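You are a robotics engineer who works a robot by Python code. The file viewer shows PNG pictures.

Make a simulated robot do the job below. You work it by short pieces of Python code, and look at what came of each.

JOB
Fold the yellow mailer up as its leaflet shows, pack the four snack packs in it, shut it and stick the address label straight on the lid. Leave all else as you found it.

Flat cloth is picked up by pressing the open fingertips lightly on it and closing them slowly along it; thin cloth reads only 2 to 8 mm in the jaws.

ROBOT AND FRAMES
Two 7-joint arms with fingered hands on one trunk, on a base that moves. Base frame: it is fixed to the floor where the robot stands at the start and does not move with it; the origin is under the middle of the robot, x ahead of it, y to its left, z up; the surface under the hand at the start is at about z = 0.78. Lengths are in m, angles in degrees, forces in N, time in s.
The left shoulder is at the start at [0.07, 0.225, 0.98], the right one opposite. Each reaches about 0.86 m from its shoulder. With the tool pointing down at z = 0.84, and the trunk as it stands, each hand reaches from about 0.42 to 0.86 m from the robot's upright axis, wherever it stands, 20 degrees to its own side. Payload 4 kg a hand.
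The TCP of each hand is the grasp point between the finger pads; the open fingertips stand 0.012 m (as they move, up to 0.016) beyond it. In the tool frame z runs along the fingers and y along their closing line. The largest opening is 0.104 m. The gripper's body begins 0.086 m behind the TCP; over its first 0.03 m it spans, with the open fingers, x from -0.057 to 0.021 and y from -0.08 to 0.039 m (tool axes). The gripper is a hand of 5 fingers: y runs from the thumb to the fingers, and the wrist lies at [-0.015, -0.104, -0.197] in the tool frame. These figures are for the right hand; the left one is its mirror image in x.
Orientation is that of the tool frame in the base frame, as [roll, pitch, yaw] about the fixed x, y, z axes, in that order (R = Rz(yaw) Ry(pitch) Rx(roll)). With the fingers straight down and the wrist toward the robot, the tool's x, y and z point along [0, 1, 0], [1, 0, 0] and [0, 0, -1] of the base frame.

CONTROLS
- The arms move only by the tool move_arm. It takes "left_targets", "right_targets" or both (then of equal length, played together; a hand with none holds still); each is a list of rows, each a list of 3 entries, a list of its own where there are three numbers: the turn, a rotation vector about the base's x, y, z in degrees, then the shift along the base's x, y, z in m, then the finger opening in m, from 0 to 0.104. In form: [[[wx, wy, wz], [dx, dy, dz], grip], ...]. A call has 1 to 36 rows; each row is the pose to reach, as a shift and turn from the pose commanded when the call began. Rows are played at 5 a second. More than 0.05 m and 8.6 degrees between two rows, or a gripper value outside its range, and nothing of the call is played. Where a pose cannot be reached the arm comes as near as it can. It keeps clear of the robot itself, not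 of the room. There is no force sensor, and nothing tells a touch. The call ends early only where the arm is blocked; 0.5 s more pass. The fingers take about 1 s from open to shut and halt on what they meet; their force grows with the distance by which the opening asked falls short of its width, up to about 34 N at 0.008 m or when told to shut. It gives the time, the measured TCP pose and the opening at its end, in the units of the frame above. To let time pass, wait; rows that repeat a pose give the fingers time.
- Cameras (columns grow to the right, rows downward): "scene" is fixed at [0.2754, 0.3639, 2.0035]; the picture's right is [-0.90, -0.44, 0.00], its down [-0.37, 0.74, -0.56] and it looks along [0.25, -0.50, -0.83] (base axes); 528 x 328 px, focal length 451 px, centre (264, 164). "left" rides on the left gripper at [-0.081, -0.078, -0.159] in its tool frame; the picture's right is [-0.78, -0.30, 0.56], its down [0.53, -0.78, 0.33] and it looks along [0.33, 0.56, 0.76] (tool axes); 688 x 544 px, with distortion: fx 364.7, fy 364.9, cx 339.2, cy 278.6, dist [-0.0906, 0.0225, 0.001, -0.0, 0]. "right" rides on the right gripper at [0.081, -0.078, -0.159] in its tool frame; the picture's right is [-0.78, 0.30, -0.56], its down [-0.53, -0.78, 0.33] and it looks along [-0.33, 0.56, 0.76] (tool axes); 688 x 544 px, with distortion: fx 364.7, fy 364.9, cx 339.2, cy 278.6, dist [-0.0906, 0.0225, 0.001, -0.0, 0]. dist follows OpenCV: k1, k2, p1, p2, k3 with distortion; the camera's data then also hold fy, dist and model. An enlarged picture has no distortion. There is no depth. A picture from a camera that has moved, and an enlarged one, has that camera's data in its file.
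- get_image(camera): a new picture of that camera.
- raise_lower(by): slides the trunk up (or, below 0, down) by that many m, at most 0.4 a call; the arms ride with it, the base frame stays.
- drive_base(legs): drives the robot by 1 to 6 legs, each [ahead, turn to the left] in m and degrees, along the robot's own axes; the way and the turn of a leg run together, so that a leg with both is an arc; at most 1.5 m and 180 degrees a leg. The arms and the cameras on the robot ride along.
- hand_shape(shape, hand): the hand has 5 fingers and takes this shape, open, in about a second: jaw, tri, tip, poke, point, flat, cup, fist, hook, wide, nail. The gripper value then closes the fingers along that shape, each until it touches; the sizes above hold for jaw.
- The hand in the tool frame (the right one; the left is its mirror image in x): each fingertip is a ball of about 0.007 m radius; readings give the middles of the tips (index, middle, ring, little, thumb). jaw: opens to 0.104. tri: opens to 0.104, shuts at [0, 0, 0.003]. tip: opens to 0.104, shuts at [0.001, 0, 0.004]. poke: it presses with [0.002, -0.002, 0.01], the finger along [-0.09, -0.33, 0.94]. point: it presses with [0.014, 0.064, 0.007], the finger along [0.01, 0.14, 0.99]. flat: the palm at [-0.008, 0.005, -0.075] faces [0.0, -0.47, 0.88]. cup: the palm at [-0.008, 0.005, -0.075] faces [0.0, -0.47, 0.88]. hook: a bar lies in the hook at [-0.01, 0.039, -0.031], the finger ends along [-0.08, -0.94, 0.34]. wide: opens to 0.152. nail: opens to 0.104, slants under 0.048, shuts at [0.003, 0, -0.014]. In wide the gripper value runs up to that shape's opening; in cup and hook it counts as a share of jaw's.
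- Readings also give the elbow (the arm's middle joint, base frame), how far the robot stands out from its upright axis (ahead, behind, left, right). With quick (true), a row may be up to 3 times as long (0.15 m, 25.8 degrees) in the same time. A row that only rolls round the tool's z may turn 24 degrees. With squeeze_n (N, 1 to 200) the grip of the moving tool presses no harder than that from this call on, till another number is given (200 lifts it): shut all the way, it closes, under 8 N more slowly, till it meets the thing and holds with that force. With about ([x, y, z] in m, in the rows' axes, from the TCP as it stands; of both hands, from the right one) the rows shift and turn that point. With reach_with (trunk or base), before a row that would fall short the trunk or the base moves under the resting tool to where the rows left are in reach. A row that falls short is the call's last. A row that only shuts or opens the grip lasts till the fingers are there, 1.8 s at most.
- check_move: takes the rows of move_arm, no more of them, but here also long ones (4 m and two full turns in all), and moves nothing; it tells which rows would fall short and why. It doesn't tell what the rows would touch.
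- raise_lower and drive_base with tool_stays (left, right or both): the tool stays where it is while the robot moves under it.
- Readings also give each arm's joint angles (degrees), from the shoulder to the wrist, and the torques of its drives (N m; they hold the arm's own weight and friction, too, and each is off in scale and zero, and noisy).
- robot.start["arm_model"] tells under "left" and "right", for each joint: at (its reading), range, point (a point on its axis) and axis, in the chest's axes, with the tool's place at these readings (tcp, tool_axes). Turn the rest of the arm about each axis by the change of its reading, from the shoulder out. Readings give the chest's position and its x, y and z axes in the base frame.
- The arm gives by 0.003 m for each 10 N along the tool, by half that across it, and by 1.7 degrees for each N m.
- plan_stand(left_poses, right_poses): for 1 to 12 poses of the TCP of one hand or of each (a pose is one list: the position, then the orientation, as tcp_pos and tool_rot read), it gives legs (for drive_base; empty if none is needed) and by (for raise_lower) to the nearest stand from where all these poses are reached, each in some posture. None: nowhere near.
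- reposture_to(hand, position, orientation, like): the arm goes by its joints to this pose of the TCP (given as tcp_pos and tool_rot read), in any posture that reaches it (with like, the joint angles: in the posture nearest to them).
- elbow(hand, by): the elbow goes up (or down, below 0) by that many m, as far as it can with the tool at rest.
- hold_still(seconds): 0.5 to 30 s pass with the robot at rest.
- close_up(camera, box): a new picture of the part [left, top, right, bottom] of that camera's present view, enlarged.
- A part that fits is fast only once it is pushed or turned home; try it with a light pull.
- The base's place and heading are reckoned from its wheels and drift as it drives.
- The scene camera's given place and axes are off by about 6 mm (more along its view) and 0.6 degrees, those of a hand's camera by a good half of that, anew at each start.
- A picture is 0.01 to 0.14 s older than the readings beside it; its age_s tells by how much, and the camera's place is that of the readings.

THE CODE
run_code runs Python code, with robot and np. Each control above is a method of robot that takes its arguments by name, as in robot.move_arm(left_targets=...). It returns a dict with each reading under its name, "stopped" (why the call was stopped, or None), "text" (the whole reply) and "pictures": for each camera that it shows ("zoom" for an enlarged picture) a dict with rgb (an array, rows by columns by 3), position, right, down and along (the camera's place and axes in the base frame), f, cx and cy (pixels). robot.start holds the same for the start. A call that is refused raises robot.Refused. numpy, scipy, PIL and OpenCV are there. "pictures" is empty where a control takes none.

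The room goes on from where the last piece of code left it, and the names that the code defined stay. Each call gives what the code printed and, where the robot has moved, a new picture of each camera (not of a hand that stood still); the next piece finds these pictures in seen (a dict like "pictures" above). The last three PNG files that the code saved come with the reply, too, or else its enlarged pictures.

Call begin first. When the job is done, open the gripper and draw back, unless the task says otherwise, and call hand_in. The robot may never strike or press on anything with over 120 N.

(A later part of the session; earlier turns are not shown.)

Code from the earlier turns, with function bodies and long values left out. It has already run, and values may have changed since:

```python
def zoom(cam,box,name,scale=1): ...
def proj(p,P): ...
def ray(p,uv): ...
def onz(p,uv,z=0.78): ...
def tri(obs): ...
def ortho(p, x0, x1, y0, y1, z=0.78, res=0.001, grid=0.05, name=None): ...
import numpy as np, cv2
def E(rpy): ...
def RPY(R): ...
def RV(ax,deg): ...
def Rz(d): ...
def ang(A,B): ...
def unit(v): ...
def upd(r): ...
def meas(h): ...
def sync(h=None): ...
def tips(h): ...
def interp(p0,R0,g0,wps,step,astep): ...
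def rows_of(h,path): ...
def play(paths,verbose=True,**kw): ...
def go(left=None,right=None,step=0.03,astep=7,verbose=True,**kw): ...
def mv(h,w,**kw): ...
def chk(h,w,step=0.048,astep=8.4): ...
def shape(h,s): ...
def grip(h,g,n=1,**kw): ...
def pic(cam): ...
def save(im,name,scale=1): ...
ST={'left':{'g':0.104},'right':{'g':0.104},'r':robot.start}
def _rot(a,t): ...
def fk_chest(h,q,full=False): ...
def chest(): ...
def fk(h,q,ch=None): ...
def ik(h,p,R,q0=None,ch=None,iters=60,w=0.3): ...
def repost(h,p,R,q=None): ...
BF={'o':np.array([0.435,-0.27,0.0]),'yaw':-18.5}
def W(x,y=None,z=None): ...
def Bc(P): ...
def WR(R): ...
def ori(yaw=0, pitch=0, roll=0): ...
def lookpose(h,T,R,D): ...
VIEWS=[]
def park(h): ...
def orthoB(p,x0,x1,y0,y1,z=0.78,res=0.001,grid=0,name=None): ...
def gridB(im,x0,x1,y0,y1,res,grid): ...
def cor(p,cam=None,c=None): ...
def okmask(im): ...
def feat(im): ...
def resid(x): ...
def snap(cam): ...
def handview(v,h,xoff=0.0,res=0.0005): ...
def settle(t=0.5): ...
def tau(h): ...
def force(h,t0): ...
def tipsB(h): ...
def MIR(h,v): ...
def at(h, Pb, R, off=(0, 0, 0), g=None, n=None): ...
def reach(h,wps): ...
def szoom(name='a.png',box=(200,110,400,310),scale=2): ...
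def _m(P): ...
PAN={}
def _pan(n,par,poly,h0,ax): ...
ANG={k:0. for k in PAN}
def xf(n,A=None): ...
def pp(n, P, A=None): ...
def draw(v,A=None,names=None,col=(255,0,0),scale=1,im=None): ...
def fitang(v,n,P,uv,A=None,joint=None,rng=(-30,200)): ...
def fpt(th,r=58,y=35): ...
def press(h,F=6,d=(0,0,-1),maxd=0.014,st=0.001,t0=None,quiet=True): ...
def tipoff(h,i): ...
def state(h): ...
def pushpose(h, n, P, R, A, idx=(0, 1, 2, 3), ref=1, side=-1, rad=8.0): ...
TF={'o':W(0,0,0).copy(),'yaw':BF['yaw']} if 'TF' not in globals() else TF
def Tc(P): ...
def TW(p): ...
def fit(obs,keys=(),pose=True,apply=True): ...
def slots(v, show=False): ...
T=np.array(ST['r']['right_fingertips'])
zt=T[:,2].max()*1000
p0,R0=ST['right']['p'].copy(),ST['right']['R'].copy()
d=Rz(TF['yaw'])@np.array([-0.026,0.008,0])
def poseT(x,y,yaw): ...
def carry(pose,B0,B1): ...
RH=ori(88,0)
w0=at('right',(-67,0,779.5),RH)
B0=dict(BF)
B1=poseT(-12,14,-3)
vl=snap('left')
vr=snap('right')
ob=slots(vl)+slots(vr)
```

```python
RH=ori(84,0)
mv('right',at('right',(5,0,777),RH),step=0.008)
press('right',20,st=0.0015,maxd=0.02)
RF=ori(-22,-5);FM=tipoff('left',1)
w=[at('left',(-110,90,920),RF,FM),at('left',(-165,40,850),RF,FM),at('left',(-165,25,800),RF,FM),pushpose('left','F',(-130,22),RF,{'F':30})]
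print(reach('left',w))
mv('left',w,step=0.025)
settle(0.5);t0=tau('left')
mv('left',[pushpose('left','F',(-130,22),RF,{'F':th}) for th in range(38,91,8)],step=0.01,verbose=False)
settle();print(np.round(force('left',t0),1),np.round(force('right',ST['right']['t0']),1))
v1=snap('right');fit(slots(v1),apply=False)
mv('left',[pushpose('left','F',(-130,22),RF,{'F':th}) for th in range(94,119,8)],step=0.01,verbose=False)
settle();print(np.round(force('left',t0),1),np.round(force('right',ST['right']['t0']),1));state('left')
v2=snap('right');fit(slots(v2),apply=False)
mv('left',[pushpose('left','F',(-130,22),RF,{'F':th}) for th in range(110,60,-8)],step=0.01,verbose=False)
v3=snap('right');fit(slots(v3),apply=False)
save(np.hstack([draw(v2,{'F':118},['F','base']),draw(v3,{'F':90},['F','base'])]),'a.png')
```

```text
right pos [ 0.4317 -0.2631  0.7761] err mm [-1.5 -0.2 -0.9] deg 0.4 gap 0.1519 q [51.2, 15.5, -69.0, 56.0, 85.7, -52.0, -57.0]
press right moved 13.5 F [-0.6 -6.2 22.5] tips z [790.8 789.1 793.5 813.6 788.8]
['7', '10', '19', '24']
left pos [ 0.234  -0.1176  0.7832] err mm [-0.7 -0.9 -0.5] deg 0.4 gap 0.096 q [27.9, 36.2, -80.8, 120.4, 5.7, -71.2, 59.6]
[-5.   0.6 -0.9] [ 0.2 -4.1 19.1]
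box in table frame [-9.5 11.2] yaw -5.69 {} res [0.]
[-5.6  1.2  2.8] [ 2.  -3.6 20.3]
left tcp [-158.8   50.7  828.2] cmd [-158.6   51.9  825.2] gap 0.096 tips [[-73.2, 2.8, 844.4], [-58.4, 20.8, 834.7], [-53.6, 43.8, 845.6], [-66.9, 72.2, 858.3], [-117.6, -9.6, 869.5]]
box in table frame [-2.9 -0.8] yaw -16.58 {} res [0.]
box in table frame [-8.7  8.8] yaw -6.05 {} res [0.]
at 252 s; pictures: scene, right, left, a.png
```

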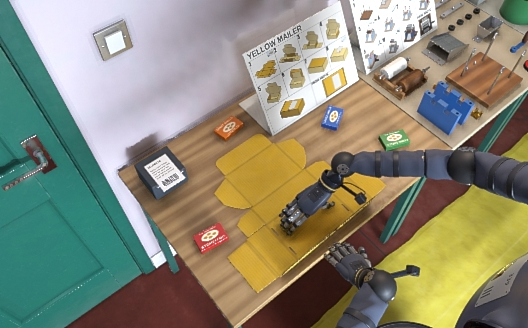

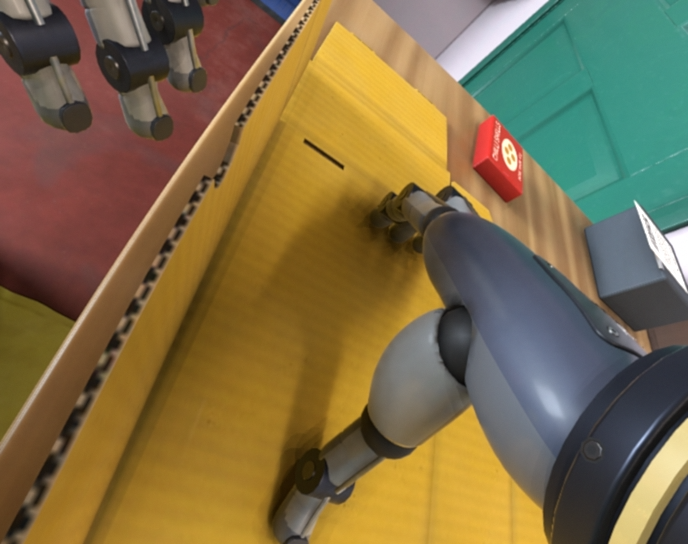

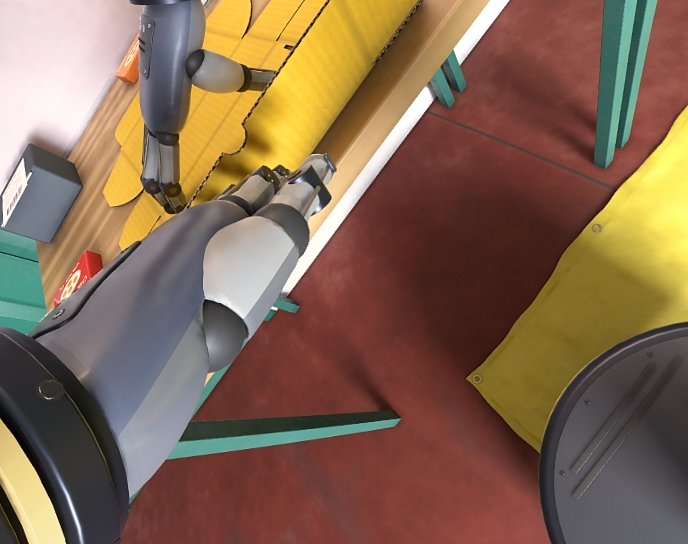

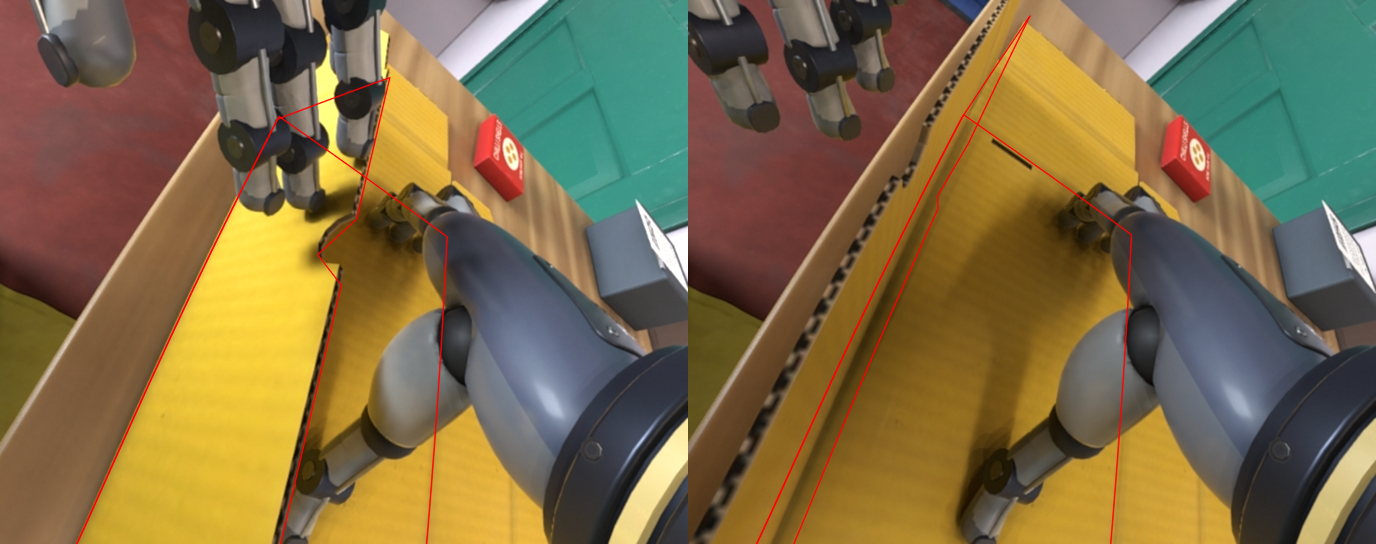

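```python
lib10=r'''
def lineang(v,n,P0,P1,uv,joint=None,A=None,rng=(-30,200)):
    joint=joint or n;ts=np.arange(rng[0],rng[1],0.25);L=np.linspace((*P0,0),(*P1,0),150);e=[]
    for t in ts:
        d=np.linalg.norm(proj(v,W(pp(n,L,{**(A or {}),joint:t})/1000))-uv,axis=1)
        e.append(np.nanmin(d) if np.isfinite(d).any() else 1e9)
    i=int(np.argmin(e));return float(ts[i]),round(float(e[i]),1)
def crop(im,box,scale=2):
    im=im['rgb'] if isinstance(im,dict) else im
    return cv2.resize(np.ascontiguousarray(im[box[1]:box[3],box[0]:box[2]]),None,fx=scale,fy=scale,interpolation=cv2.INTER_CUBIC)
'''
open('lib10.py','w').write(lib10);exec(lib10)
print(fitang(v3,'F',(-146.5,-14,0),(207,180)),fitang(v3,'F',(-146.5,14,0),(241,125)),lineang(v3,'F',(-146.5,-113),(-146.5,113),(100,385),rng=(50,130)))
def foldF(top,start=74):
    ths=list(np.arange(start,top,8))+[top]
    mv('left',[pushpose('left','F',(-128,22),RF,{'F':th}) for th in ths],step=0.01,verbose=False)
    settle();print(np.round(force('left',t0),1));v2=snap('right')
    mv('left',[pushpose('left','F',(-128,22),RF,{'F':th}) for th in range(int(top)-8,66,-8)],step=0.01,verbose=False)
    v3=snap('right');return v2,v3
v2,v3=foldF(130)
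save(np.hstack([draw(v2,{'F':130},['F','base']),draw(v3,{'F':90},['F','base'])]),'a.png')
```

```text
(80.0, 5.7) (80.0, 4.0) (80.75, 0.7)
[-7.4  1.6  3.1]
at 257 s; pictures: scene, left, a.png
```

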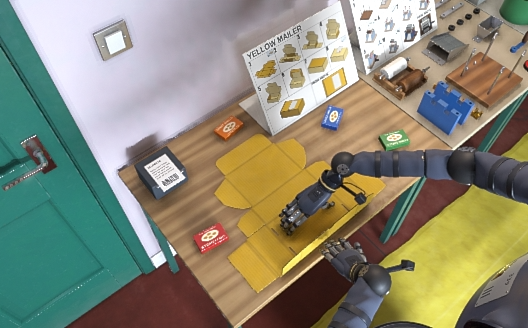

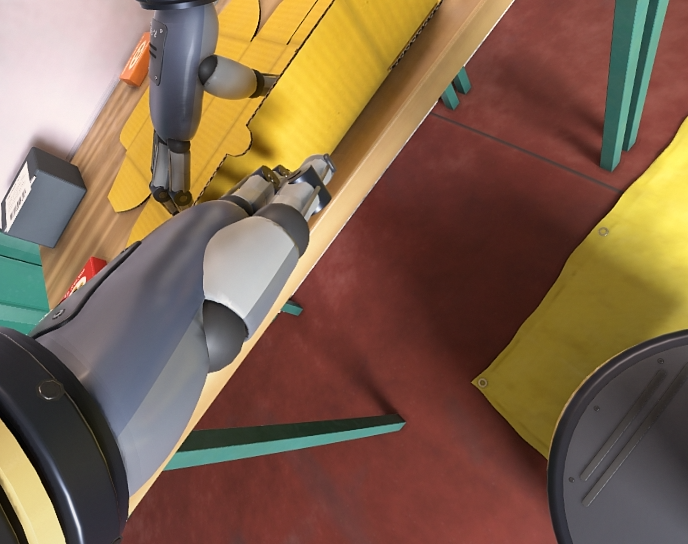

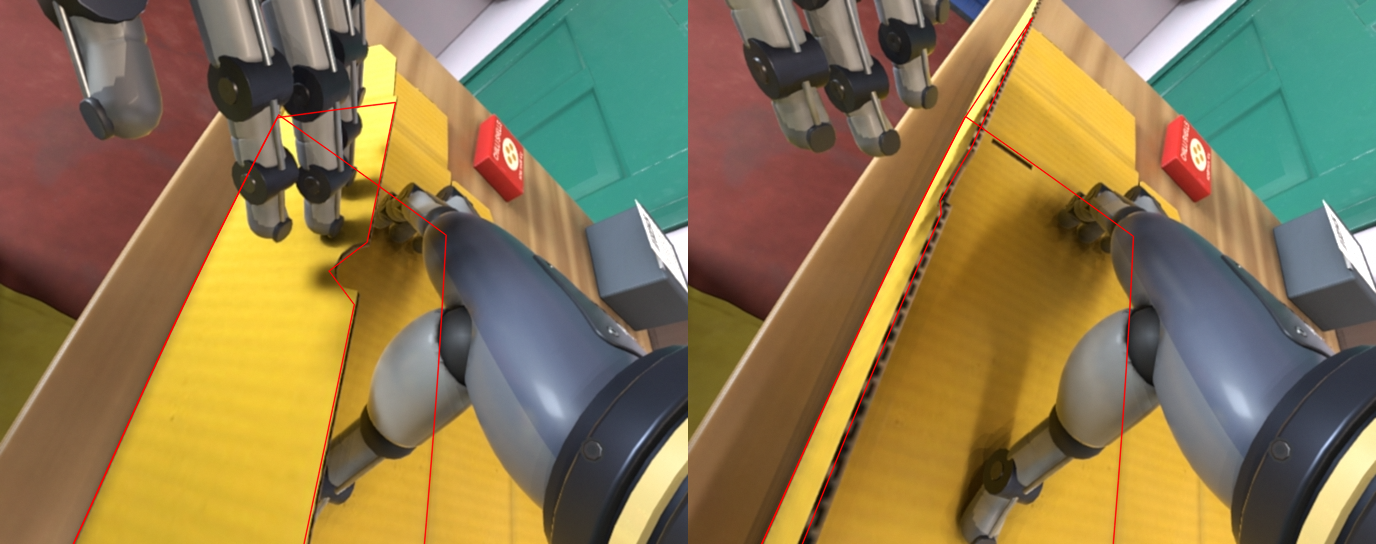

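```python
lib11=r'''
def _fing(x0,pip,dip,tip): return [(x0,31,-80),((2*x0+tip[0])/3 if len(pip)==2 else 0,*pip),((x0+2*tip[0])/3,*dip),tip]
def _curl(): return {'mid':_fing(-9,(32,-32),(3,-33),(-9,-4,-48)),'ring':_fing(-28,(27,-36),(0,-39),(-25,-7,-55)),'lit':_fing(-46,(20,-46),(-2,-48),(-36,-8,-62))}
def _lerp(a,b,t): return {k:(np.array(a[k],float)*(1-t)+np.array(b[k],float)*t) for k in a}
HS={}
J104={'th':[(8,-30,-97),(5,-43.5,-52),(2,-56.5,-20),(0,-59,2.5)],'idx':_fing(11,(43.5,-34.5),(51.5,-9.5),(6,59,3)),'mid':_fing(-9,(62.5,-43),(64,-15),(-11,59,4)),'ring':_fing(-28,(54,-42),(59,-16),(-28,59,0)),'lit':_fing(-46,(44,-52),(52,-32),(-43,57,-19))}
J30={'th':[(8,-30,-97),(5,-37.5,-50),(2,-33,-16.5),(0,-22,3)],'idx':_fing(11,(37.5,-33.5),(31.5,-7.5),(6,22,4)),'mid':_fing(-9,(46,-35),(35,-8),(-11,22,4)),'ring':_fing(-28,(38,-38),(30,-13),(-27,23,0)),'lit':_fing(-46,(28,-46),(26,-26),(-42,25,-12))}
J0={'th':[(8,-30,-97),(5,-26,-48.5),(2,-12,-18),(0,-8,3)],'idx':_fing(11,(19,-35),(11,-10),(6,7,4)),'mid':_fing(-9,(34,-32),(20,-8),(-11,7,4)),'ring':_fing(-28,(26,-37),(16,-13),(-27,8,0)),'lit':_fing(-46,(20,-46),(14,-26),(-42,10,-12))}
HS['nail']={'th':[(8,-30,-97),(5,-44,-55),(2,-51,-22.5),(1,-29,-15)],'idx':_fing(11,(56.5,-42.5),(45.5,-20),(1,28,-15)),**_curl()}
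HS['point']={'th':[(8,-30,-97),(17,-19,-50),(19,8,-26),(19,32,-26)],'idx':_fing(11,(53.5,-40),(61.5,-13.5),(14,64,0)),**_curl()}
HS['poke']={'th':[(8,-30,-97),(10,-46,-52),(11,-21.5,-27),(11,0,-40)],'idx':_fing(11,(15,-35),(6.5,-11),(2,1,3)),**_curl()}
HS['flat']={'th':[(12,-30,-97),(33,6,-73.5),(39,36.5,-56),(40,57.4,-46)],'idx':_fing(11,(66,-50),(84,-32),(12,96,-24)),'mid':_fing(-9,(72,-55),(92,-34.5),(-11,106,-20)),'ring':_fing(-28,(67,-54),(85,-35),(-33,97.6,-23.5)),'lit':_fing(-46,(52,-59),(64,-46),(-55,75,-36))}
HS['wide']={'th':[(8,-30,-97),(5,-55,-58),(2,-72,-32),(0,-84,-15)],'idx':_fing(11,(62,-48),(75,-26),(6,83,-13)),'mid':_fing(-9,(74,-57),(82,-31),(-12,83,-13)),'ring':_fing(-28,(68,-55),(80,-33),(-27,84,-17)),'lit':_fing(-46,(58,-62),(70,-49),(-46,78,-37))}
def handjoints(s,g=0.104):
    if s in('jaw','tip','tri'):
        J=_lerp(J30,J104,(g-0.03)/0.074) if g>0.03 else _lerp(J0,J30,g/0.03)
        c=_curl()
        if s=='tip': J.update(c); J['idx']=np.array(J['idx'])-np.array([[0,0,0],[2,0,0],[4,0,0],[5,0,0]])
        if s=='tri': J.update(ring=c['ring'],lit=c['lit'])
        return J
    return HS[s]
_HC={}
def spheres(h,s,g=0.104):
    key=(h,s,round(g,3))
    if key in _HC: return _HC[key]
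    J=handjoints(s,g);C=[];r=[];nm=[]
    def seg(a,b,ra,rb,n,name):
        for t in np.linspace(0,1,n): C.append(np.array(a,float)*(1-t)+np.array(b,float)*t);r.append(ra*(1-t)+rb*t);nm.append(name)
    for k,P in J.items():
        rr=(14,11,9,7) if k=='th' else (10,8.5,8,7)
        seg(P[0],P[1],rr[0],rr[1],6,k+'1');seg(P[1],P[2],rr[1],rr[2],5,k+'2');seg(P[2],P[3],rr[2],7,4,k+'3');nm[-1]=k+'T'
    for x0,x1 in((5,9),(-9,-9),(-22,-27),(-34,-44)): seg((x0,-42,-116),(x1,26,-83),16,13,6,'palm')
    seg((-15,-60,-140),(-15,-75,-158),36,38,2,'flange');seg((-15,-104,-197),(-15,-104,-197),50,50,1,'wrist')
    seg((20,-72,-156),(80,-86,-170),11,11,5,'brk');seg((86,-86,-170),(86,-86,-170),25,25,1,'cam')
    C=np.array(C)
    if h=='left': C[:,0]*=-1
    _HC[key]=(C,np.array(r),np.array(nm));return _HC[key]
def hand_pts(h,s,pose,g=0.104):
    C,r,nm=spheres(h,s,g);return Bc(pose[0]+C/1000@pose[1].T)*1000,r,nm
def polydist(Q,poly):
    a=poly[:,:2];b=np.roll(a,-1,0);d=b-a;q=Q[:,None,:2]-a
    t=np.clip((q*d).sum(2)/(d*d).sum(1),0,1);e=np.linalg.norm(q-t[...,None]*d,axis=2).min(1)
    y=Q[:,1:2];cr=((a[:,1]>y)!=(b[:,1]>y))&(Q[:,0:1]<a[:,0]+(y-a[:,1])*d[:,0]/np.where(d[:,1]==0,1e-9,d[:,1]))
    return np.where(cr.sum(1)%2==1,0,e)
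def pandist(P,r,n,A=None):
    R,t=xf(n,A);Q=(P-t)@R;return np.hypot(polydist(Q,PAN[n]['poly']),Q[:,2])-r-1
OBST={}   # boxes in the table frame, mm: name -> (centre, R, half sizes)
def envdist(P,r):
    Q=Tc(W(P/1000))*1000;out={}
    ex=np.maximum(0,(-114+0.107*Q[:,1]-Q[:,0])*0.994);ez=Q[:,2]-781.3
    out['table']=np.where(ex>0,np.hypot(ex,np.maximum(ez,0)),ez)-r
    for k,(c,R,hs) in OBST.items():
        q=np.abs((Q-c)@R)-hs;out[k]=np.linalg.norm(np.maximum(q,0),axis=1)+np.minimum(q.max(1),0)-r
    return out
def clear(h,s,pose,A=None,g=0.104,lim=6,other=None,names=None):
    P,r,nm=hand_pts(h,s,pose,g);D={n:pandist(P,r,n,A) for n in (names or PAN)};D.update(envdist(P,r))
    if other is not None:
        P2,r2,_=other;D['hand']=(np.linalg.norm(P[:,None]-P2[None],axis=2)-r[:,None]-r2[None]).min(1)-10
    return ' '.join('%s:%s=%.0f'%(k,nm[np.argmin(d)],d.min()) for k,d in sorted(D.items(),key=lambda kv:kv[1].min()) if d.min()<lim)
def chestat(x,y,yaw,z):
    # robot at table-frame x,y (mm), heading yaw relative to the table frame
    return (TW([x/1000,y/1000,z]),Rz(TF['yaw']+yaw))
def robotT():
    x,y,hd=ST['r']['robot x, y, heading'];return np.round(Tc([x,y,0])[:2]*1000),round(hd-TF['yaw'],1),ST['r']['chest position'][2]
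'''
open('lib11.py','w').write(lib11);exec(lib11)
ANG['F']=91
mv('left',[at('left',(-140,40,850),RF,FM),at('left',(-130,120,930),RF,FM),(W(0.03,0.17,1.0),ori(-35,-5))])
mv('right',[at('right',(5,0,800),RH),at('right',(5,-30,900),RH),(W(0.02,-0.14,0.98),ori(45,0))])
vl=snap('left');vr=snap('right');fit(slots(vl)+slots(vr));print(robotT())
save(np.hstack([draw(vl),draw(vr)]),'a.png')
```

```text
left pos [ 0.5239 -0.1195  1.0017] err mm [-1.2 -1.8  1.7] deg 0.5 gap 0.096 q [65.6, 37.9, -61.8, 89.1, 66.8, -69.7, 6.2]
right pos [ 0.3884 -0.399   0.9801] err mm [-1.7 -2.1  0.1] deg 0.3 gap 0.1521 q [60.6, 46.4, -63.4, 98.8, 67.4, -59.9, 5.9]
box in table frame [-7.3  8.9] yaw -4.95 {} res [0.3 0.6 0.3 0.2 0.1 0.1 0.6 0.6]
(array([-579.,   39.]), -1.6, 1.2554)
at 265 s; pictures: scene, right, left, a.png
```

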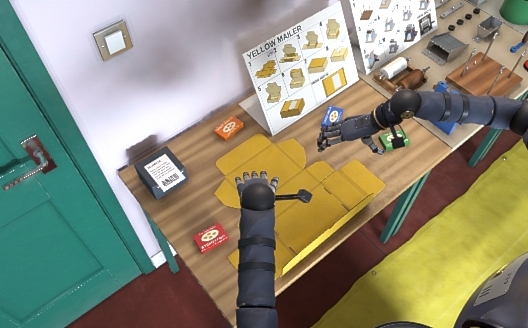

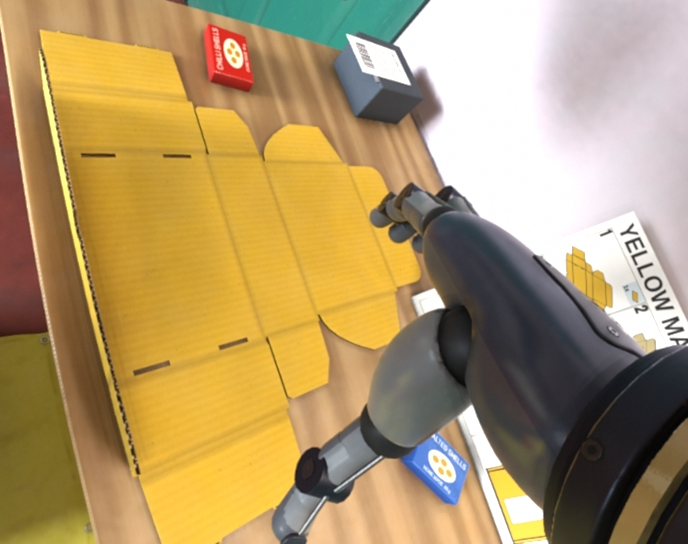

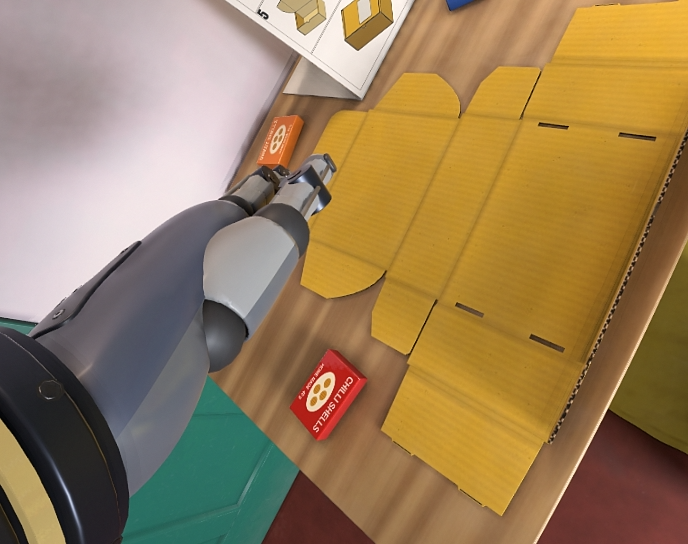

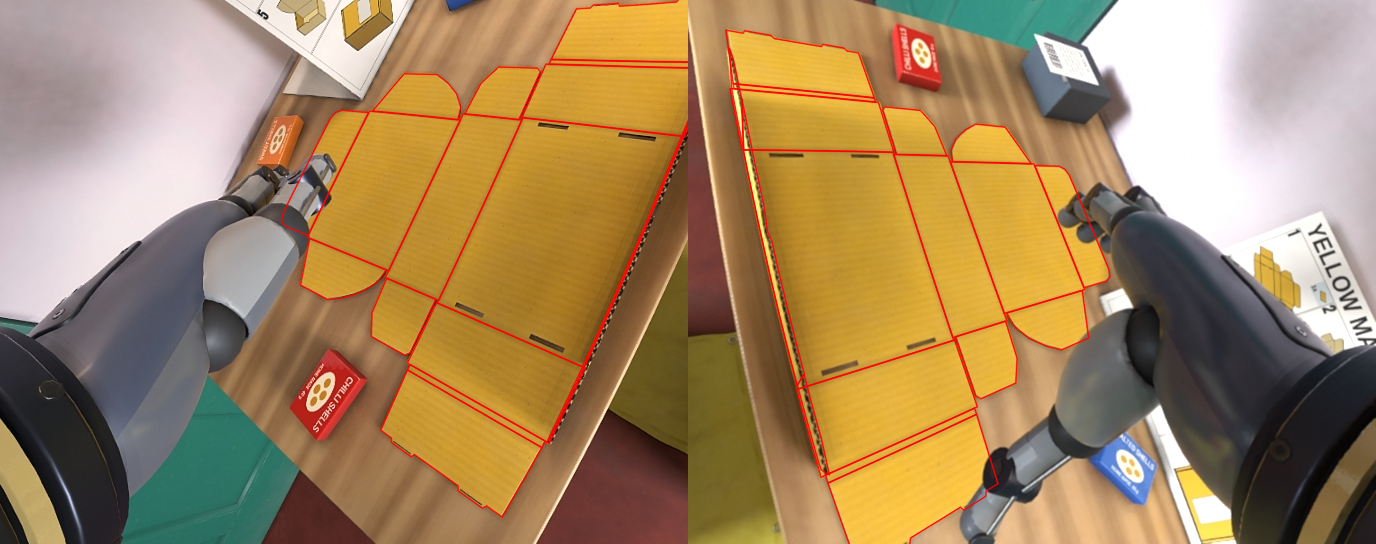

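```python
ANG['F']=89
def triT(obs):
    X,e=tri(obs);return np.round(Tc(X)*1000,1),np.round(np.array(e)*1000,1)
print('red',triT([(vl,(331,350)),(vr,(239,32))]),triT([(vl,(291,405)),(vr,(205,24))]))
sc=snap('scene');V=[cor(v) for v in VIEWS]
def orthoT(v,x0,x1,y0,y1,z,res=0.001,grid=0.05):
    b=dict(BF);BF.update(TF);im=orthoB(v,x0,x1,y0,y1,z=z,res=res,grid=grid);BF.update(b);return im
save(np.vstack([np.hstack([orthoT(v,0.05,0.56,-0.33,0.38,0.802) for v in (vl,vr)]),np.hstack([orthoT(v,-0.1,0.41,-0.62,0.09,0.802) for v in (V[4],V[8])])]),'a.png')
for nm,uvl,uvr in (('leaf near-left foot',(360,99),(413,299)),):
    print(nm,np.round(Tc(onz(vl,uvl,0.7813))*1000),np.round(Tc(onz(vr,uvr,0.7813))*1000))
print('leaf top left',triT([(sc,(242,53)),(V[4],(60,148))]))
print('leaf right foot',np.round(Tc(onz(sc,(359,79),0.7813))*1000),'back foot',np.round(Tc(onz(vl,(284,93),0.7813))*1000))
print('wall',np.round(Tc(onz(sc,(119,171),0.7813))*1000),np.round(Tc(onz(sc,(230,104),0.7813))*1000))
```

```text
red (array([115.9, 200.5, 882.3]), array([0.2, 0.2])) (array([139.7, 276.7, 837.5]), array([22.3, 22.3]))
leaf near-left foot [ 301. -141.  781.] [ 299. -143.  781.]
leaf top left (array([ 453.6, -154.3, 1039.9]), array([4.8, 4.8]))
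leaf right foot [ 252. -561.  781.] back foot [ 485. -161.  781.]
wall [548. 314. 781.] [ 504. -135.  781.]
at 265 s; pictures: a.png
```

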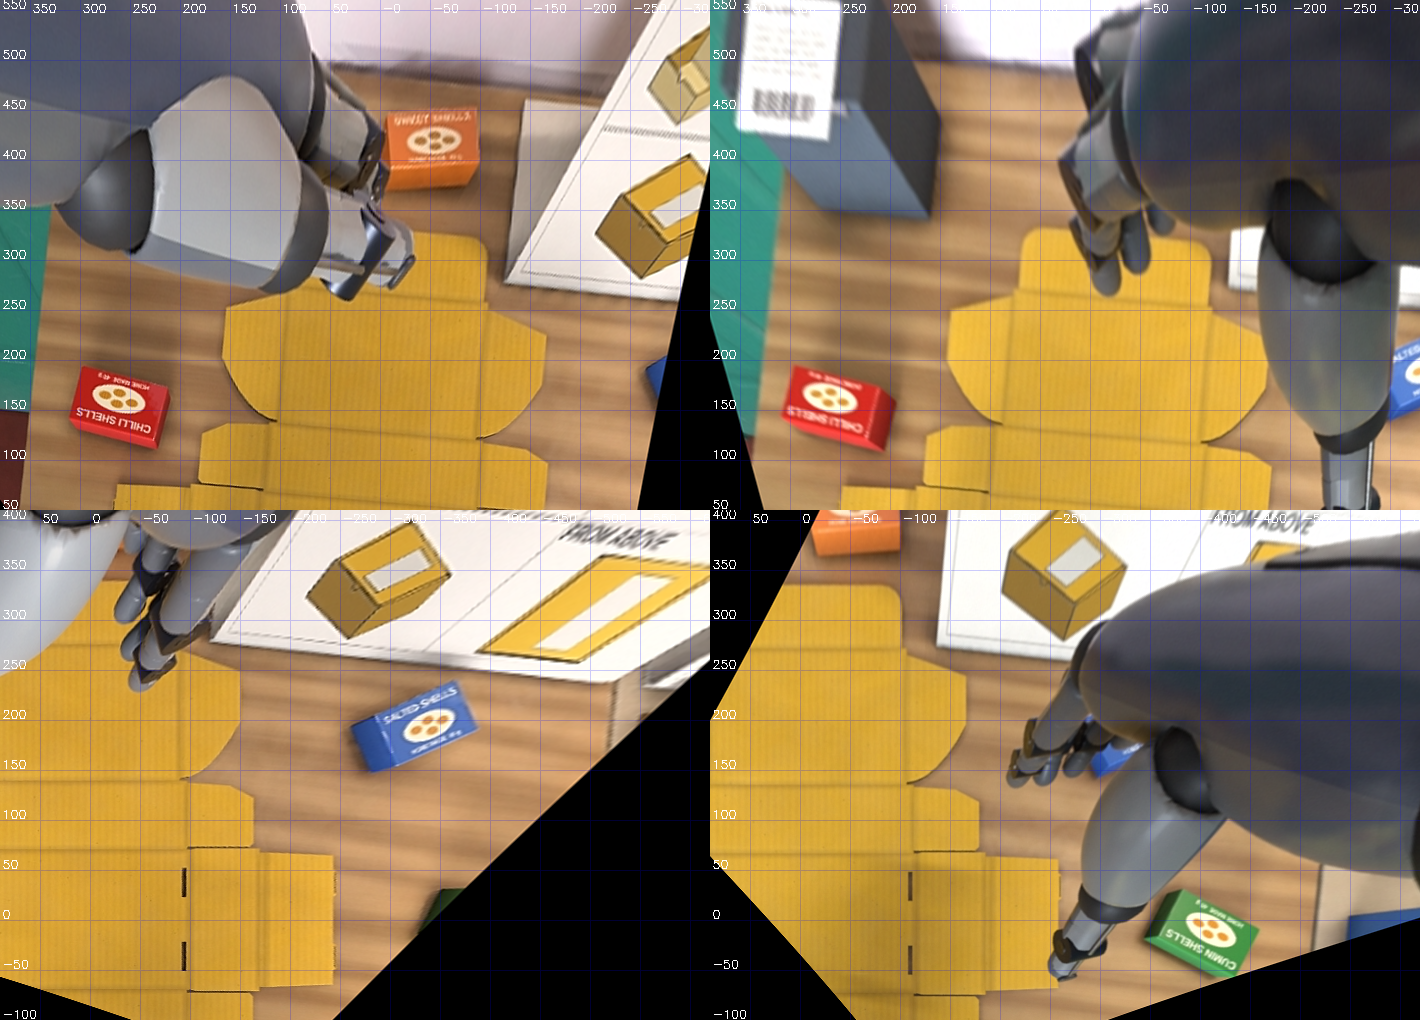

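```python
OBST.update(red=(np.array([152,265,794.]),Rz(-14),np.array([30,45,13.])),orange=(np.array([422,-53,794.]),Rz(2),np.array([30,45,13.])),
 blue=(np.array([192,-333,794.]),Rz(20),np.array([30,45,13.])),green=(np.array([-12,-403,794.]),Rz(-25),np.array([30,45,13.])),
 printer=(np.array([440,227,830.]),Rz(-5),np.array([70,58,50.])))
a=unit([-48,-419,0]);b=unit([154,-15,259]);b=unit(b-a*(a@b));OBST['leaf']=(np.array([353,-359,910.]),np.array([a,b,np.cross(a,b)]).T,np.array([211,151,3.]))
OBST['wall']=(np.array([570,0,1200.]),Rz(-6.1),np.array([50,1000,1000.]))
def TP(s,k,g=0.104): return np.array(handjoints(s,g)[k][3],float)/1000
# holder
for yaw in (0,15,30):
  for pit in (-8,-14):
    Hh=at('right',(40,35,790),ori(yaw,pit),TP('flat','mid'))
    print('hold',yaw,pit,clear('right','flat',Hh,{'B':130},lim=15))
Hh=at('right',(40,35,790),ori(15,-12),TP('flat','mid'));Ho=hand_pts('right','flat',Hh)
for th in (20,45,70,100,130):
  for yaw,pit,rol in ((-80,15,0),(-95,10,0),(-110,0,0),(-110,0,25),(-110,0,-25)):
    A={'B':th};w=at('left',pp('B',(74+58,75,-8),A),ori(yaw,pit,rol),TP('flat','idx'))
    print(th,yaw,pit,rol,clear('left','flat',w,A,other=Ho))
```

```text
hold 0 -8 tuck:wrist=-17 base:midT=-0 table:midT=2 F:th1=5 lid:flange=8 B:mid1=9
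hold 0 -14 tuck:wrist=-36 lid:flange=-11 base:midT=-0 table:midT=2 B:mid1=4
hold 15 -8 tuck:wrist=-24 base:midT=-0 F:th1=1 table:midT=2 lid:flange=3 B:ring1=8
hold 15 -14 tuck:wrist=-39 lid:flange=-16 base:midT=-0 table:midT=2 B:ring1=3 F:th1=13
hold 30 -8 tuck:wrist=-41 lid:flange=-11 base:midT=-0 B:lit2=-0 F:th1=1 table:midT=2
hold 30 -14 tuck:flange=-39 lid:flange=-30 B:lit2=-6 base:midT=-0 table:midT=2 F:th1=12
20 -80 15 0 dL:ring1=-9 B:idx2=-9 lid:mid2=-8 eBL:idx1=1 table:midT=5
20 -95 10 0 dL:ring1=-9 B:idx2=-9 lid:ring1=-8 eBL:idx1=1 table:midT=4
20 -110 0 0 lid:lit1=-9 B:idx2=-7 dL:lit1=-4 table:midT=2
20 -110 0 25 lid:mid3=-9 B:idx2=-8 eBL:thT=-2 dL:idx2=6
20 -110 0 -25 dL:palm=-15 table:ringT=-13 lid:mid1=-9 B:idx2=-8
45 -80 15 0 dL:mid1=-9 B:idx2=-9 lid:mid1=-3 eBL:idx1=-1
45 -95 10 0 dL:mid1=-10 B:idx2=-9 lid:idx2=-8 eBL:idx1=-2
45 -110 0 0 dL:palm=-13 lid:idx2=-9 B:idx2=-6
45 -110 0 25 lid:ring1=-9 dL:lit1=-9 B:idx2=-9 eBL:idx1=2
45 -110 0 -25 dL:th1=-12 lid:idx1=-4 B:idx2=-1
70 -80 15 0 B:idx2=-9 lid:idx2=-6 eBL:idx1=-5 dL:mid1=-5
70 -95 10 0 dL:palm=-10 lid:idx2=-4 B:idx2=-4 eBL:idx1=0
70 -110 0 0 dL:th2=-3 lid:idx1=-0 B:idxT=0 eBL:thT=5
70 -110 0 25 dL:palm=-11 lid:idx2=-7 B:idx2=-6 eBL:idx1=2
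70 -110 0 -25 dL:th3=-8 B:idxT=0 lid:idx2=5
100 -80 15 0 dL:idx1=-7 B:idx2=-4 lid:idx2=-3 eBL:idx1=-1
100 -95 10 0 B:idxT=-0 dL:th3=3 lid:idx2=4
100 -110 0 0 dL:thT=-7 B:idxT=-0 eBL:thT=4
100 -110 0 25 eBL:th3=-1 B:idxT=-0 lid:idx2=2 dL:idx2=3
100 -110 0 -25 B:idxT=-0 dL:thT=4
130 -80 15 0 dL:th2=-1 B:idxT=-0 lid:idx2=3
130 -95 10 0 dL:th3=-8 B:idxT=-0
130 -110 0 0 B:idxT=-0 dL:thT=4
130 -110 0 25 dL:thT=-4 eBL:thT=-1 B:idxT=-0
130 -110 0 -25 B:idxT=-0
at 265 s; pictures: none, as the robot has not moved
```

```python
lib12=r'''
from scipy.optimize import minimize
def alld(h,s,pose,A=None,g=0.104,other=None,names=None):
    P,r,nm=hand_pts(h,s,pose,g);D={n:pandist(P,r,n,A) for n in (names or PAN)};D.update(envdist(P,r))
    if other is not None: D['hand']=(np.linalg.norm(P[:,None]-other[0][None],axis=2)-r[:,None]-other[1][None]).min(1)-10
    return D,P,r,nm
def sidepen(P,r,n,A,side,m):
    # how far spheres over panel n fail to stay on its given side (+1 inner) by margin m
    R,t=xf(n,A);Q=(P-t)@R;e=polydist(Q,PAN[n]['poly']);z=Q[:,2]*side
    return np.maximum(0,np.minimum(r+1+m-np.hypot(e,np.maximum(z,0))+np.maximum(-z,0)*(e<r),40))
'''
open('lib12.py','w').write(lib12);exec(lib12)
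def holdcost(x,ret=False,ytar=40):
    w=at('right',(x[0],x[1],790),ori(*x[2:5]),TP('flat','mid'))
    D,P,r,nm=alld('right','flat',w,{'B':130},names=['F','B','lid','tuck','dR','dL','eBR','eFR'])
    c=0
    for k,d in D.items():
        m=0 if k=='table' else (8 if k in('F','B','eFR','eBR') else 4)
        c+=np.maximum(0,m-d.min())**2*(0.15 if k in('lid','tuck','dR') else 1)
    zi=P[nm=='idxT'][0,2]-790;zr=P[nm=='ringT'][0,2]-790
    c+=0.01*(x[1]-ytar)**2+0.3*(zi-zr)**2
    return w if ret else c
for x0 in ([40,40,0,-8,0],[20,20,45,0,0],[-10,0,80,8,0],[45,40,-15,-5,0]):
    s=minimize(holdcost,x0,method='Nelder-Mead',options=dict(maxfev=500,initial_simplex=np.array(x0)+np.vstack([np.zeros(5),np.diag([10,15,12,5,5])])))
    print(np.round(s.x,1),round(s.fun,1),clear('right','flat',holdcost(s.x,True),{'B':130},lim=10))
```

```text
[ 32.5  40.  -14.8  -6.4   4.8] 20.5 tuck:wrist=-4 base:midT=-0 table:midT=2 F:th1=6
[20.  42.8 32.8  2.5 -0.4] 253.5 F:th2=-8 base:midT=-0 table:midT=2
[-3.2 24.2 86.  27.9  2.4] 3.6 base:th1=-2 SR:th1=-2 table:th1=-0 TR:flange=0 IR:flange=2 B:palm=7 F:th2=8 eFR:brk=8 eBR:flange=8
[ 28.1  40.  -36.   -6.   -0.9] 0.0 base:midT=-0 table:midT=2 dL:flange=4 tuck:wrist=6 lid:palm=7 B:thT=8 F:palm=8 eBL:thT=9
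at 265 s; pictures: none, as the robot has not moved
```

```python
Hh=at('right',(32,30,790),ori(-10,-7,4),TP('flat','mid'));Ho=hand_pts('right','flat',Hh)
Ls=[at('left',(236,180,789),ori(-72,8),TP('nail','th')),at('left',(205,150,900),ori(-72,25),TP('nail','th')),
    at('left',(165,80,815),ori(-80,20),TP('flat','mid')),at('left',pp('B',(132,70,-8),{'B':90}),ori(-100,5,-15),TP('flat','idx')),at('left',pp('B',(132,50,-8),{'B':130}),ori(-105,0,-15),TP('flat','idx'))]
def evalstand(ch,L,Rr):
    out=[]
    for h,ws in (('left',L),('right',Rr)):
        q=[60,35,-55,95,60,-60,10]
        for w in ws:
            q,e,m=ik(h,w[0],w[1],q0=q,ch=ch,iters=50,w=0.15);pts=fk(h,q,ch)[2]
            out.append('%3.0f'%m if e<0.003 else 'X%2.0f'%(e*1000))
        out.append('|')
    return ' '.join(out)
for x,y,yaw in ((-490,39,-2),(-430,39,-2),(-430,39,-20),(-420,120,-20),(-400,160,-30)):
    for z in (1.1,1.2,1.28):
        print(x,y,yaw,z,evalstand(chestat(x,y,yaw,z),Ls,[Hh]))
```

```text
-490 39 -2 1.1 X24 X1354 X1505 X743 X663 |  11 |
-490 39 -2 1.2 X54 X1448 X1639 X834 X422 |  15 |
-490 39 -2 1.28 X91 X14 X33 X44 X15 |  27 |
-430 39 -2 1.1  43  46  43  23  26 |   9 |
-430 39 -2 1.2  20  46  44  25  29 |   9 |
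-430 39 -2 1.28 X32 X1538 X1630 X508 X1482 |  24 |
-430 39 -20 1.1  52  52  48  26  30 |  11 |
-430 39 -20 1.2  56  54  47  29  34 |  15 |
-430 39 -20 1.28  38  54  46  30  35 |  20 |
-420 120 -20 1.1  56  52  50  31  33 |  13 |
-420 120 -20 1.2  60  59  57  34  37 |  17 |
-420 120 -20 1.28  43  58  53  35  38 |  31 |
-400 160 -30 1.1  56  40  38  37  38 |  16 |
-400 160 -30 1.2  67  47  52  40  42 |  21 |
-400 160 -30 1.28  61  56  58  41  43 |  33 |
at 265 s; pictures: none, as the robot has not moved
```

```python
shape('right','flat');shape('left','nail')
r=upd(robot.drive_base(legs=[[0.145,0],[0,-18]]));print(r['stopped'])
r=upd(robot.raise_lower(by=-0.02));settle(1);sync();print(robotT())
go(left=(W(0.08,0.15,0.98),ori(-50,0),0.04),right=(W(0.03,-0.13,0.98),ori(30,-5)))
vl=snap('left');vr=snap('right');fit(slots(vl)+slots(vr))
print(ST['r']['left_fingertips'],ST['r']['right_fingertips'])
save(np.hstack([draw(vl),draw(vr)]),'a.png')
```

```text
None
(array([-435.,   37.]), -19.1, 1.2358)
left pos [ 0.5639 -0.1539  0.981 ] err mm [-0.3  1.7  1. ] deg 0.2 gap 0.0409 q [46.4, 79.7, -54.0, 124.2, 75.2, -51.4, 8.3]
right pos [ 0.4054 -0.392   0.9815] err mm [-0.1 -0.4  1.5] deg 0.1 gap 0.0 q [64.7, 29.0, -69.9, 113.8, 54.4, -78.1, 34.0]
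box in table frame [-9.8 10.3] yaw -4.88 {} res [1.  0.5 0.4 0.3 0.5 0.6 0.5 0.4]
[[-0.0012, 0.0268, -0.0141], [0.0088, -0.0043, -0.0471], [0.025, -0.0077, -0.0544], [0.0367, -0.0083, -0.0622], [-0.0016, -0.0282, -0.0148]] [[0.0119, 0.0962, -0.0249], [-0.0104, 0.1062, -0.0186], [-0.0325, 0.0981, -0.0238], [-0.0541, 0.0726, -0.0329], [0.0406, 0.057, -0.0461]]
at 275 s; pictures: scene, right, left, a.png
```

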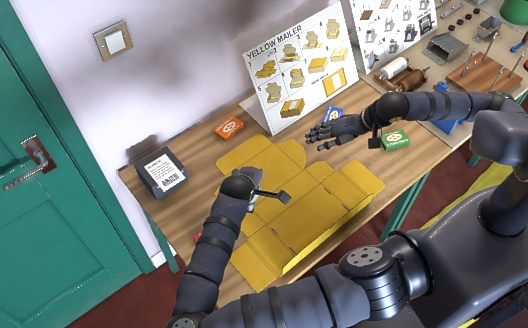

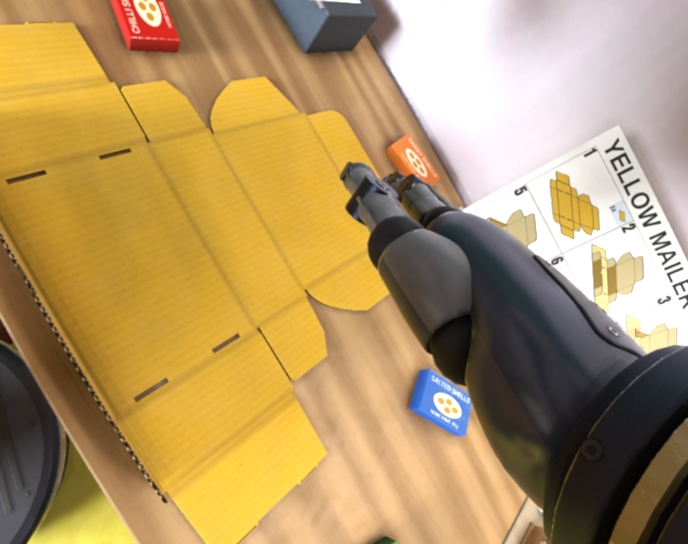

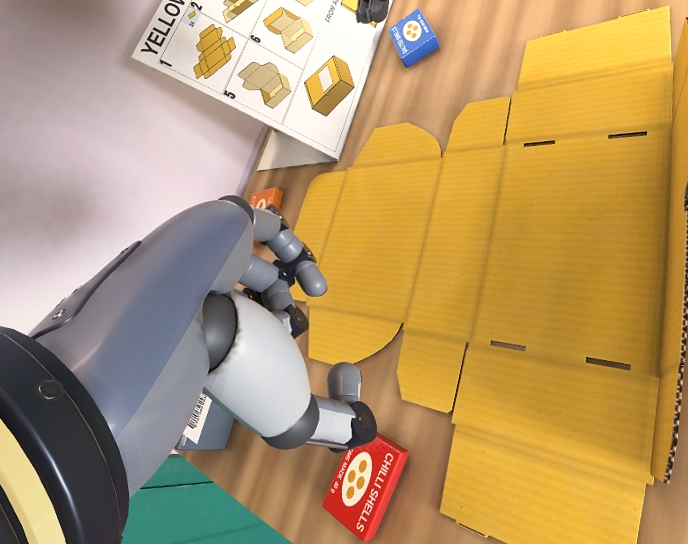

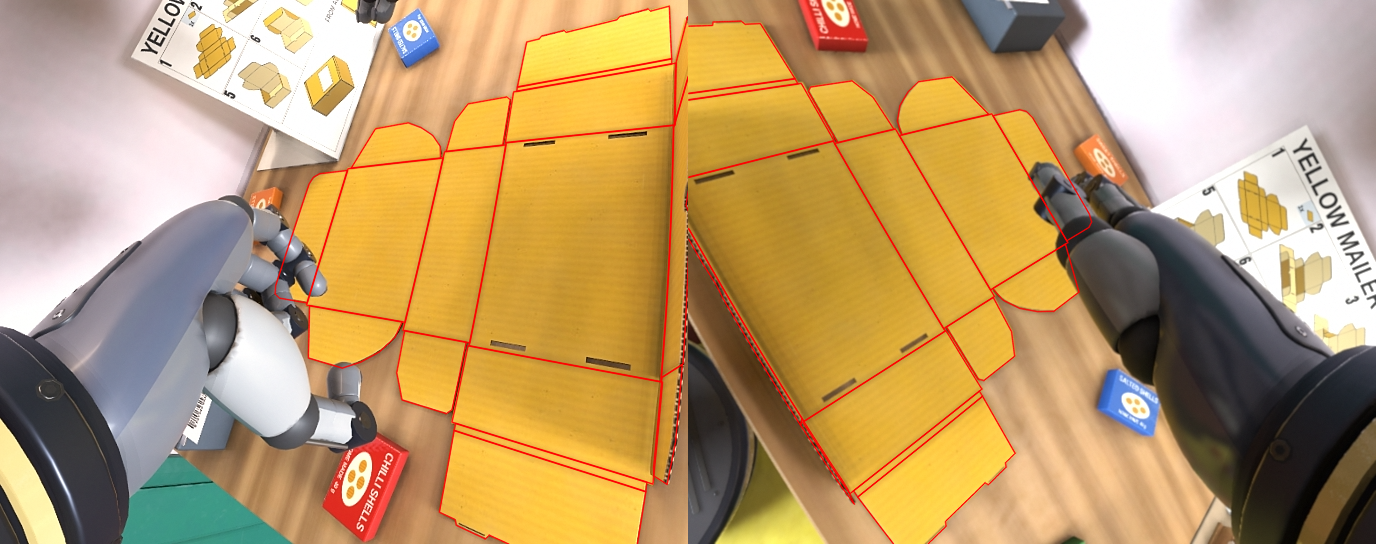

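```python
mv('left',(W(0.16,0.22,0.95),ori(-65,5)))
FMR=tipoff('right',1)
RHo=ori(-6,-7,3)
w=[at('right',(60,-20,900),ori(10,-5),FMR),at('right',(34,30,860),RHo,FMR),at('right',(34,30,795),RHo,FMR)]
print(reach('right',w),[clear('right','flat',x) for x in w]);t=chk('right',w);print(t)
if 'fall short' not in t:
    mv('right',w,step=0.02)
    press('right',12,st=0.0015,maxd=0.02,quiet=False);state('right')
```

```text
left pos [ 0.6617 -0.1184  0.9512] err mm [-1.9  3.1  1.2] deg 0.3 gap 0.0409 q [42.8, 76.7, -51.4, 96.7, 108.3, -50.1, -45.5]
['23', '15', '22'] ['', '', '']
every row is in reach
right fingertips at the last pose, as now bent (base frame): [[0.475, -0.221, 0.804], [0.472, -0.246, 0.796], [0.454, -0.261, 0.801], [0.423, -0.27, 0.812], [0.457, -0.18, 0.832]]
right pos [ 0.3837 -0.1813  0.79  ] err mm [-0.2  0.2 -0. ] deg 0.2 gap 0.0956 q [38.8, -1.1, -91.3, 98.2, 9.2, -92.4, 87.2]
1.5 [-71.2  53.1 789.1] [ 0.3 -0.  -0.6]
3.0 [-71.9  52.6 787.1] [ 0.2 -0.1 -0.1]
4.5 [-71.9  52.3 786. ] [ 0.3 -0.  -1.3]
6.0 [-71.6  52.3 785.9] [ 0.1  0.2 -0.7]
7.5 [-71.4  51.9 783.7] [ 0.1 -0.2 -0.3]
9.0 [-70.9  51.8 782.9] [0.8 0.1 0.3]
10.5 [-70.9  53.2 781.2] [ 0.4 -0.1  2.7]
12.0 [-71.3  51.3 781.3] [2.  1.1 2.8]
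13.5 [-70.7  52.1 778.1] [ 1.7 -0.4  6.3]
15.0 [-71.   53.  778.6] [2.8 0.6 7.1]
16.5 [-70.2  53.2 778.6] [2.9 0.2 9.7]
18.0 [-70.   52.8 776.7] [ 3.7  0.5 10.4]
19.5 [-70.7  53.6 776.9] [ 3.3  0.9 11.7]
21.0 [-68.4  51.9 776. ] [ 3.4  0.8 13.1]
press right moved 21.0 F [ 3.4  0.8 13.1] tips z [793.9 787.6 790.4 800.3 820.3]
right tcp [-68.4  51.9 776. ] cmd [-71.8  52.5 769. ] gap 0.0956 tips [[30.0, 52.3, 793.9], [37.0, 28.8, 787.6], [27.1, 8.1, 790.4], [2.3, -10.8, 800.3], [-4.3, 82.6, 820.3]]
at 298 s; pictures: scene, right, left
```

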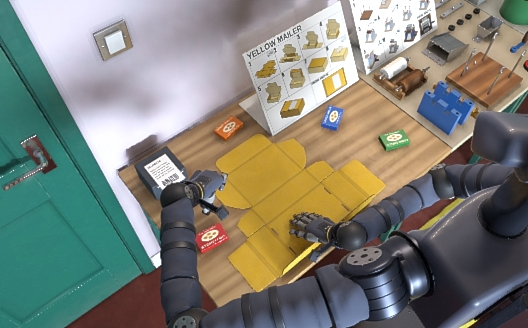

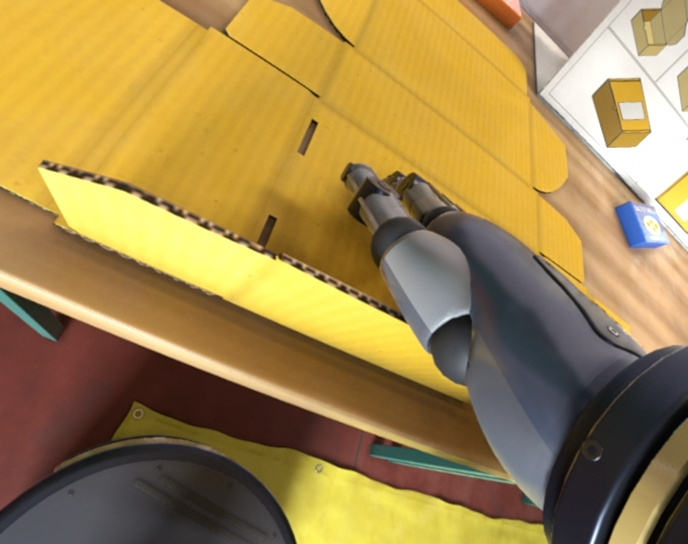

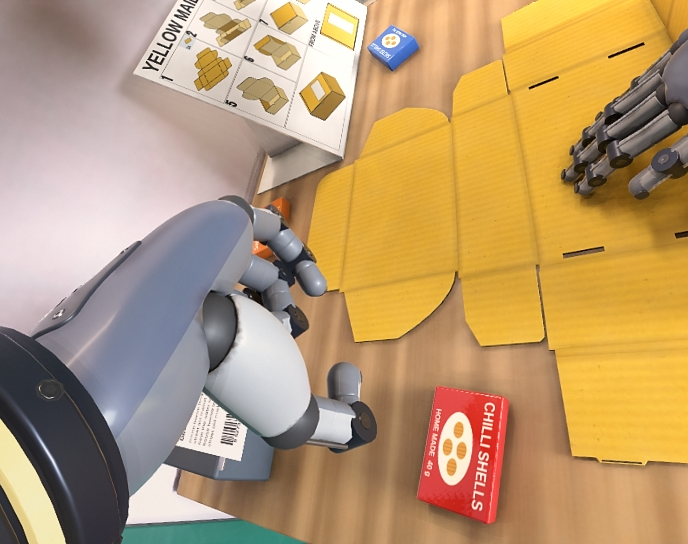

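```python
vr=snap('right');print(clear('right','flat',meas('right'),lim=10))
TH=tipoff('left',4);RN=ori(-78,7)
w=[at('left',(236,184,850),RN,TH),at('left',(236,184,794),RN,TH)]
print(reach('left',w),[clear('left','nail',x) for x in w])
mv('left',w,step=0.015)
press('left',2.5,st=0.001,maxd=0.012,quiet=False);state('left')
vl=snap('left');fit(slots(vl)+slots(vr),apply=False)
save(np.hstack([draw(vl),draw(vr)]),'a.png')
```

```text
F:th1=-3 base:midT=-3 table:midT=-1
['51', '44'] ['', 'table:thT=6']
left pos [ 0.7107 -0.213   0.7843] err mm [-3.5  1.5  1.6] deg 0.4 gap 0.0409 q [46.3, 40.7, -52.3, 47.4, 108.8, -59.7, -83.0]
1.0 [240.6 157.7 782.9] [-0.2  0.2  1.5]
2.0 [240.5 155.4 781.4] [ 0.1 -1.2  0.6]
3.0 [240.8 156.9 782. ] [-0.4 -0.   0.5]
4.0 [239.3 156.4 780.6] [ 0.4 -0.6  0.3]
5.0 [241.6 155.8 777.5] [ 0.4 -0.4  0.3]
6.0 [240.6 154.7 777.6] [-0.4 -0.   0.9]
7.0 [240.2 156.9 777.3] [ 0.1 -0.7  0.3]
8.0 [239.5 156.  775.7] [0.2 0.4 1.8]
9.0 [241.5 155.3 776.9] [-0.3 -0.   3.4]
press left moved 9.0 F [-0.3 -0.   3.4] tips z [794.2 823.1 829.9 837.6 788.1]
left tcp [241.5 155.3 776.9] cmd [243.8 155.2 773.7] gap 0.0412 tips [[245.6, 130.7, 794.2], [247.9, 167.0, 823.1], [262.8, 174.6, 829.9], [273.9, 178.7, 837.6], [233.6, 184.1, 788.1]]
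box in table frame [-9.9  8.9] yaw -5.96 {} res [0.]
at 312 s; pictures: scene, left, a.png
```

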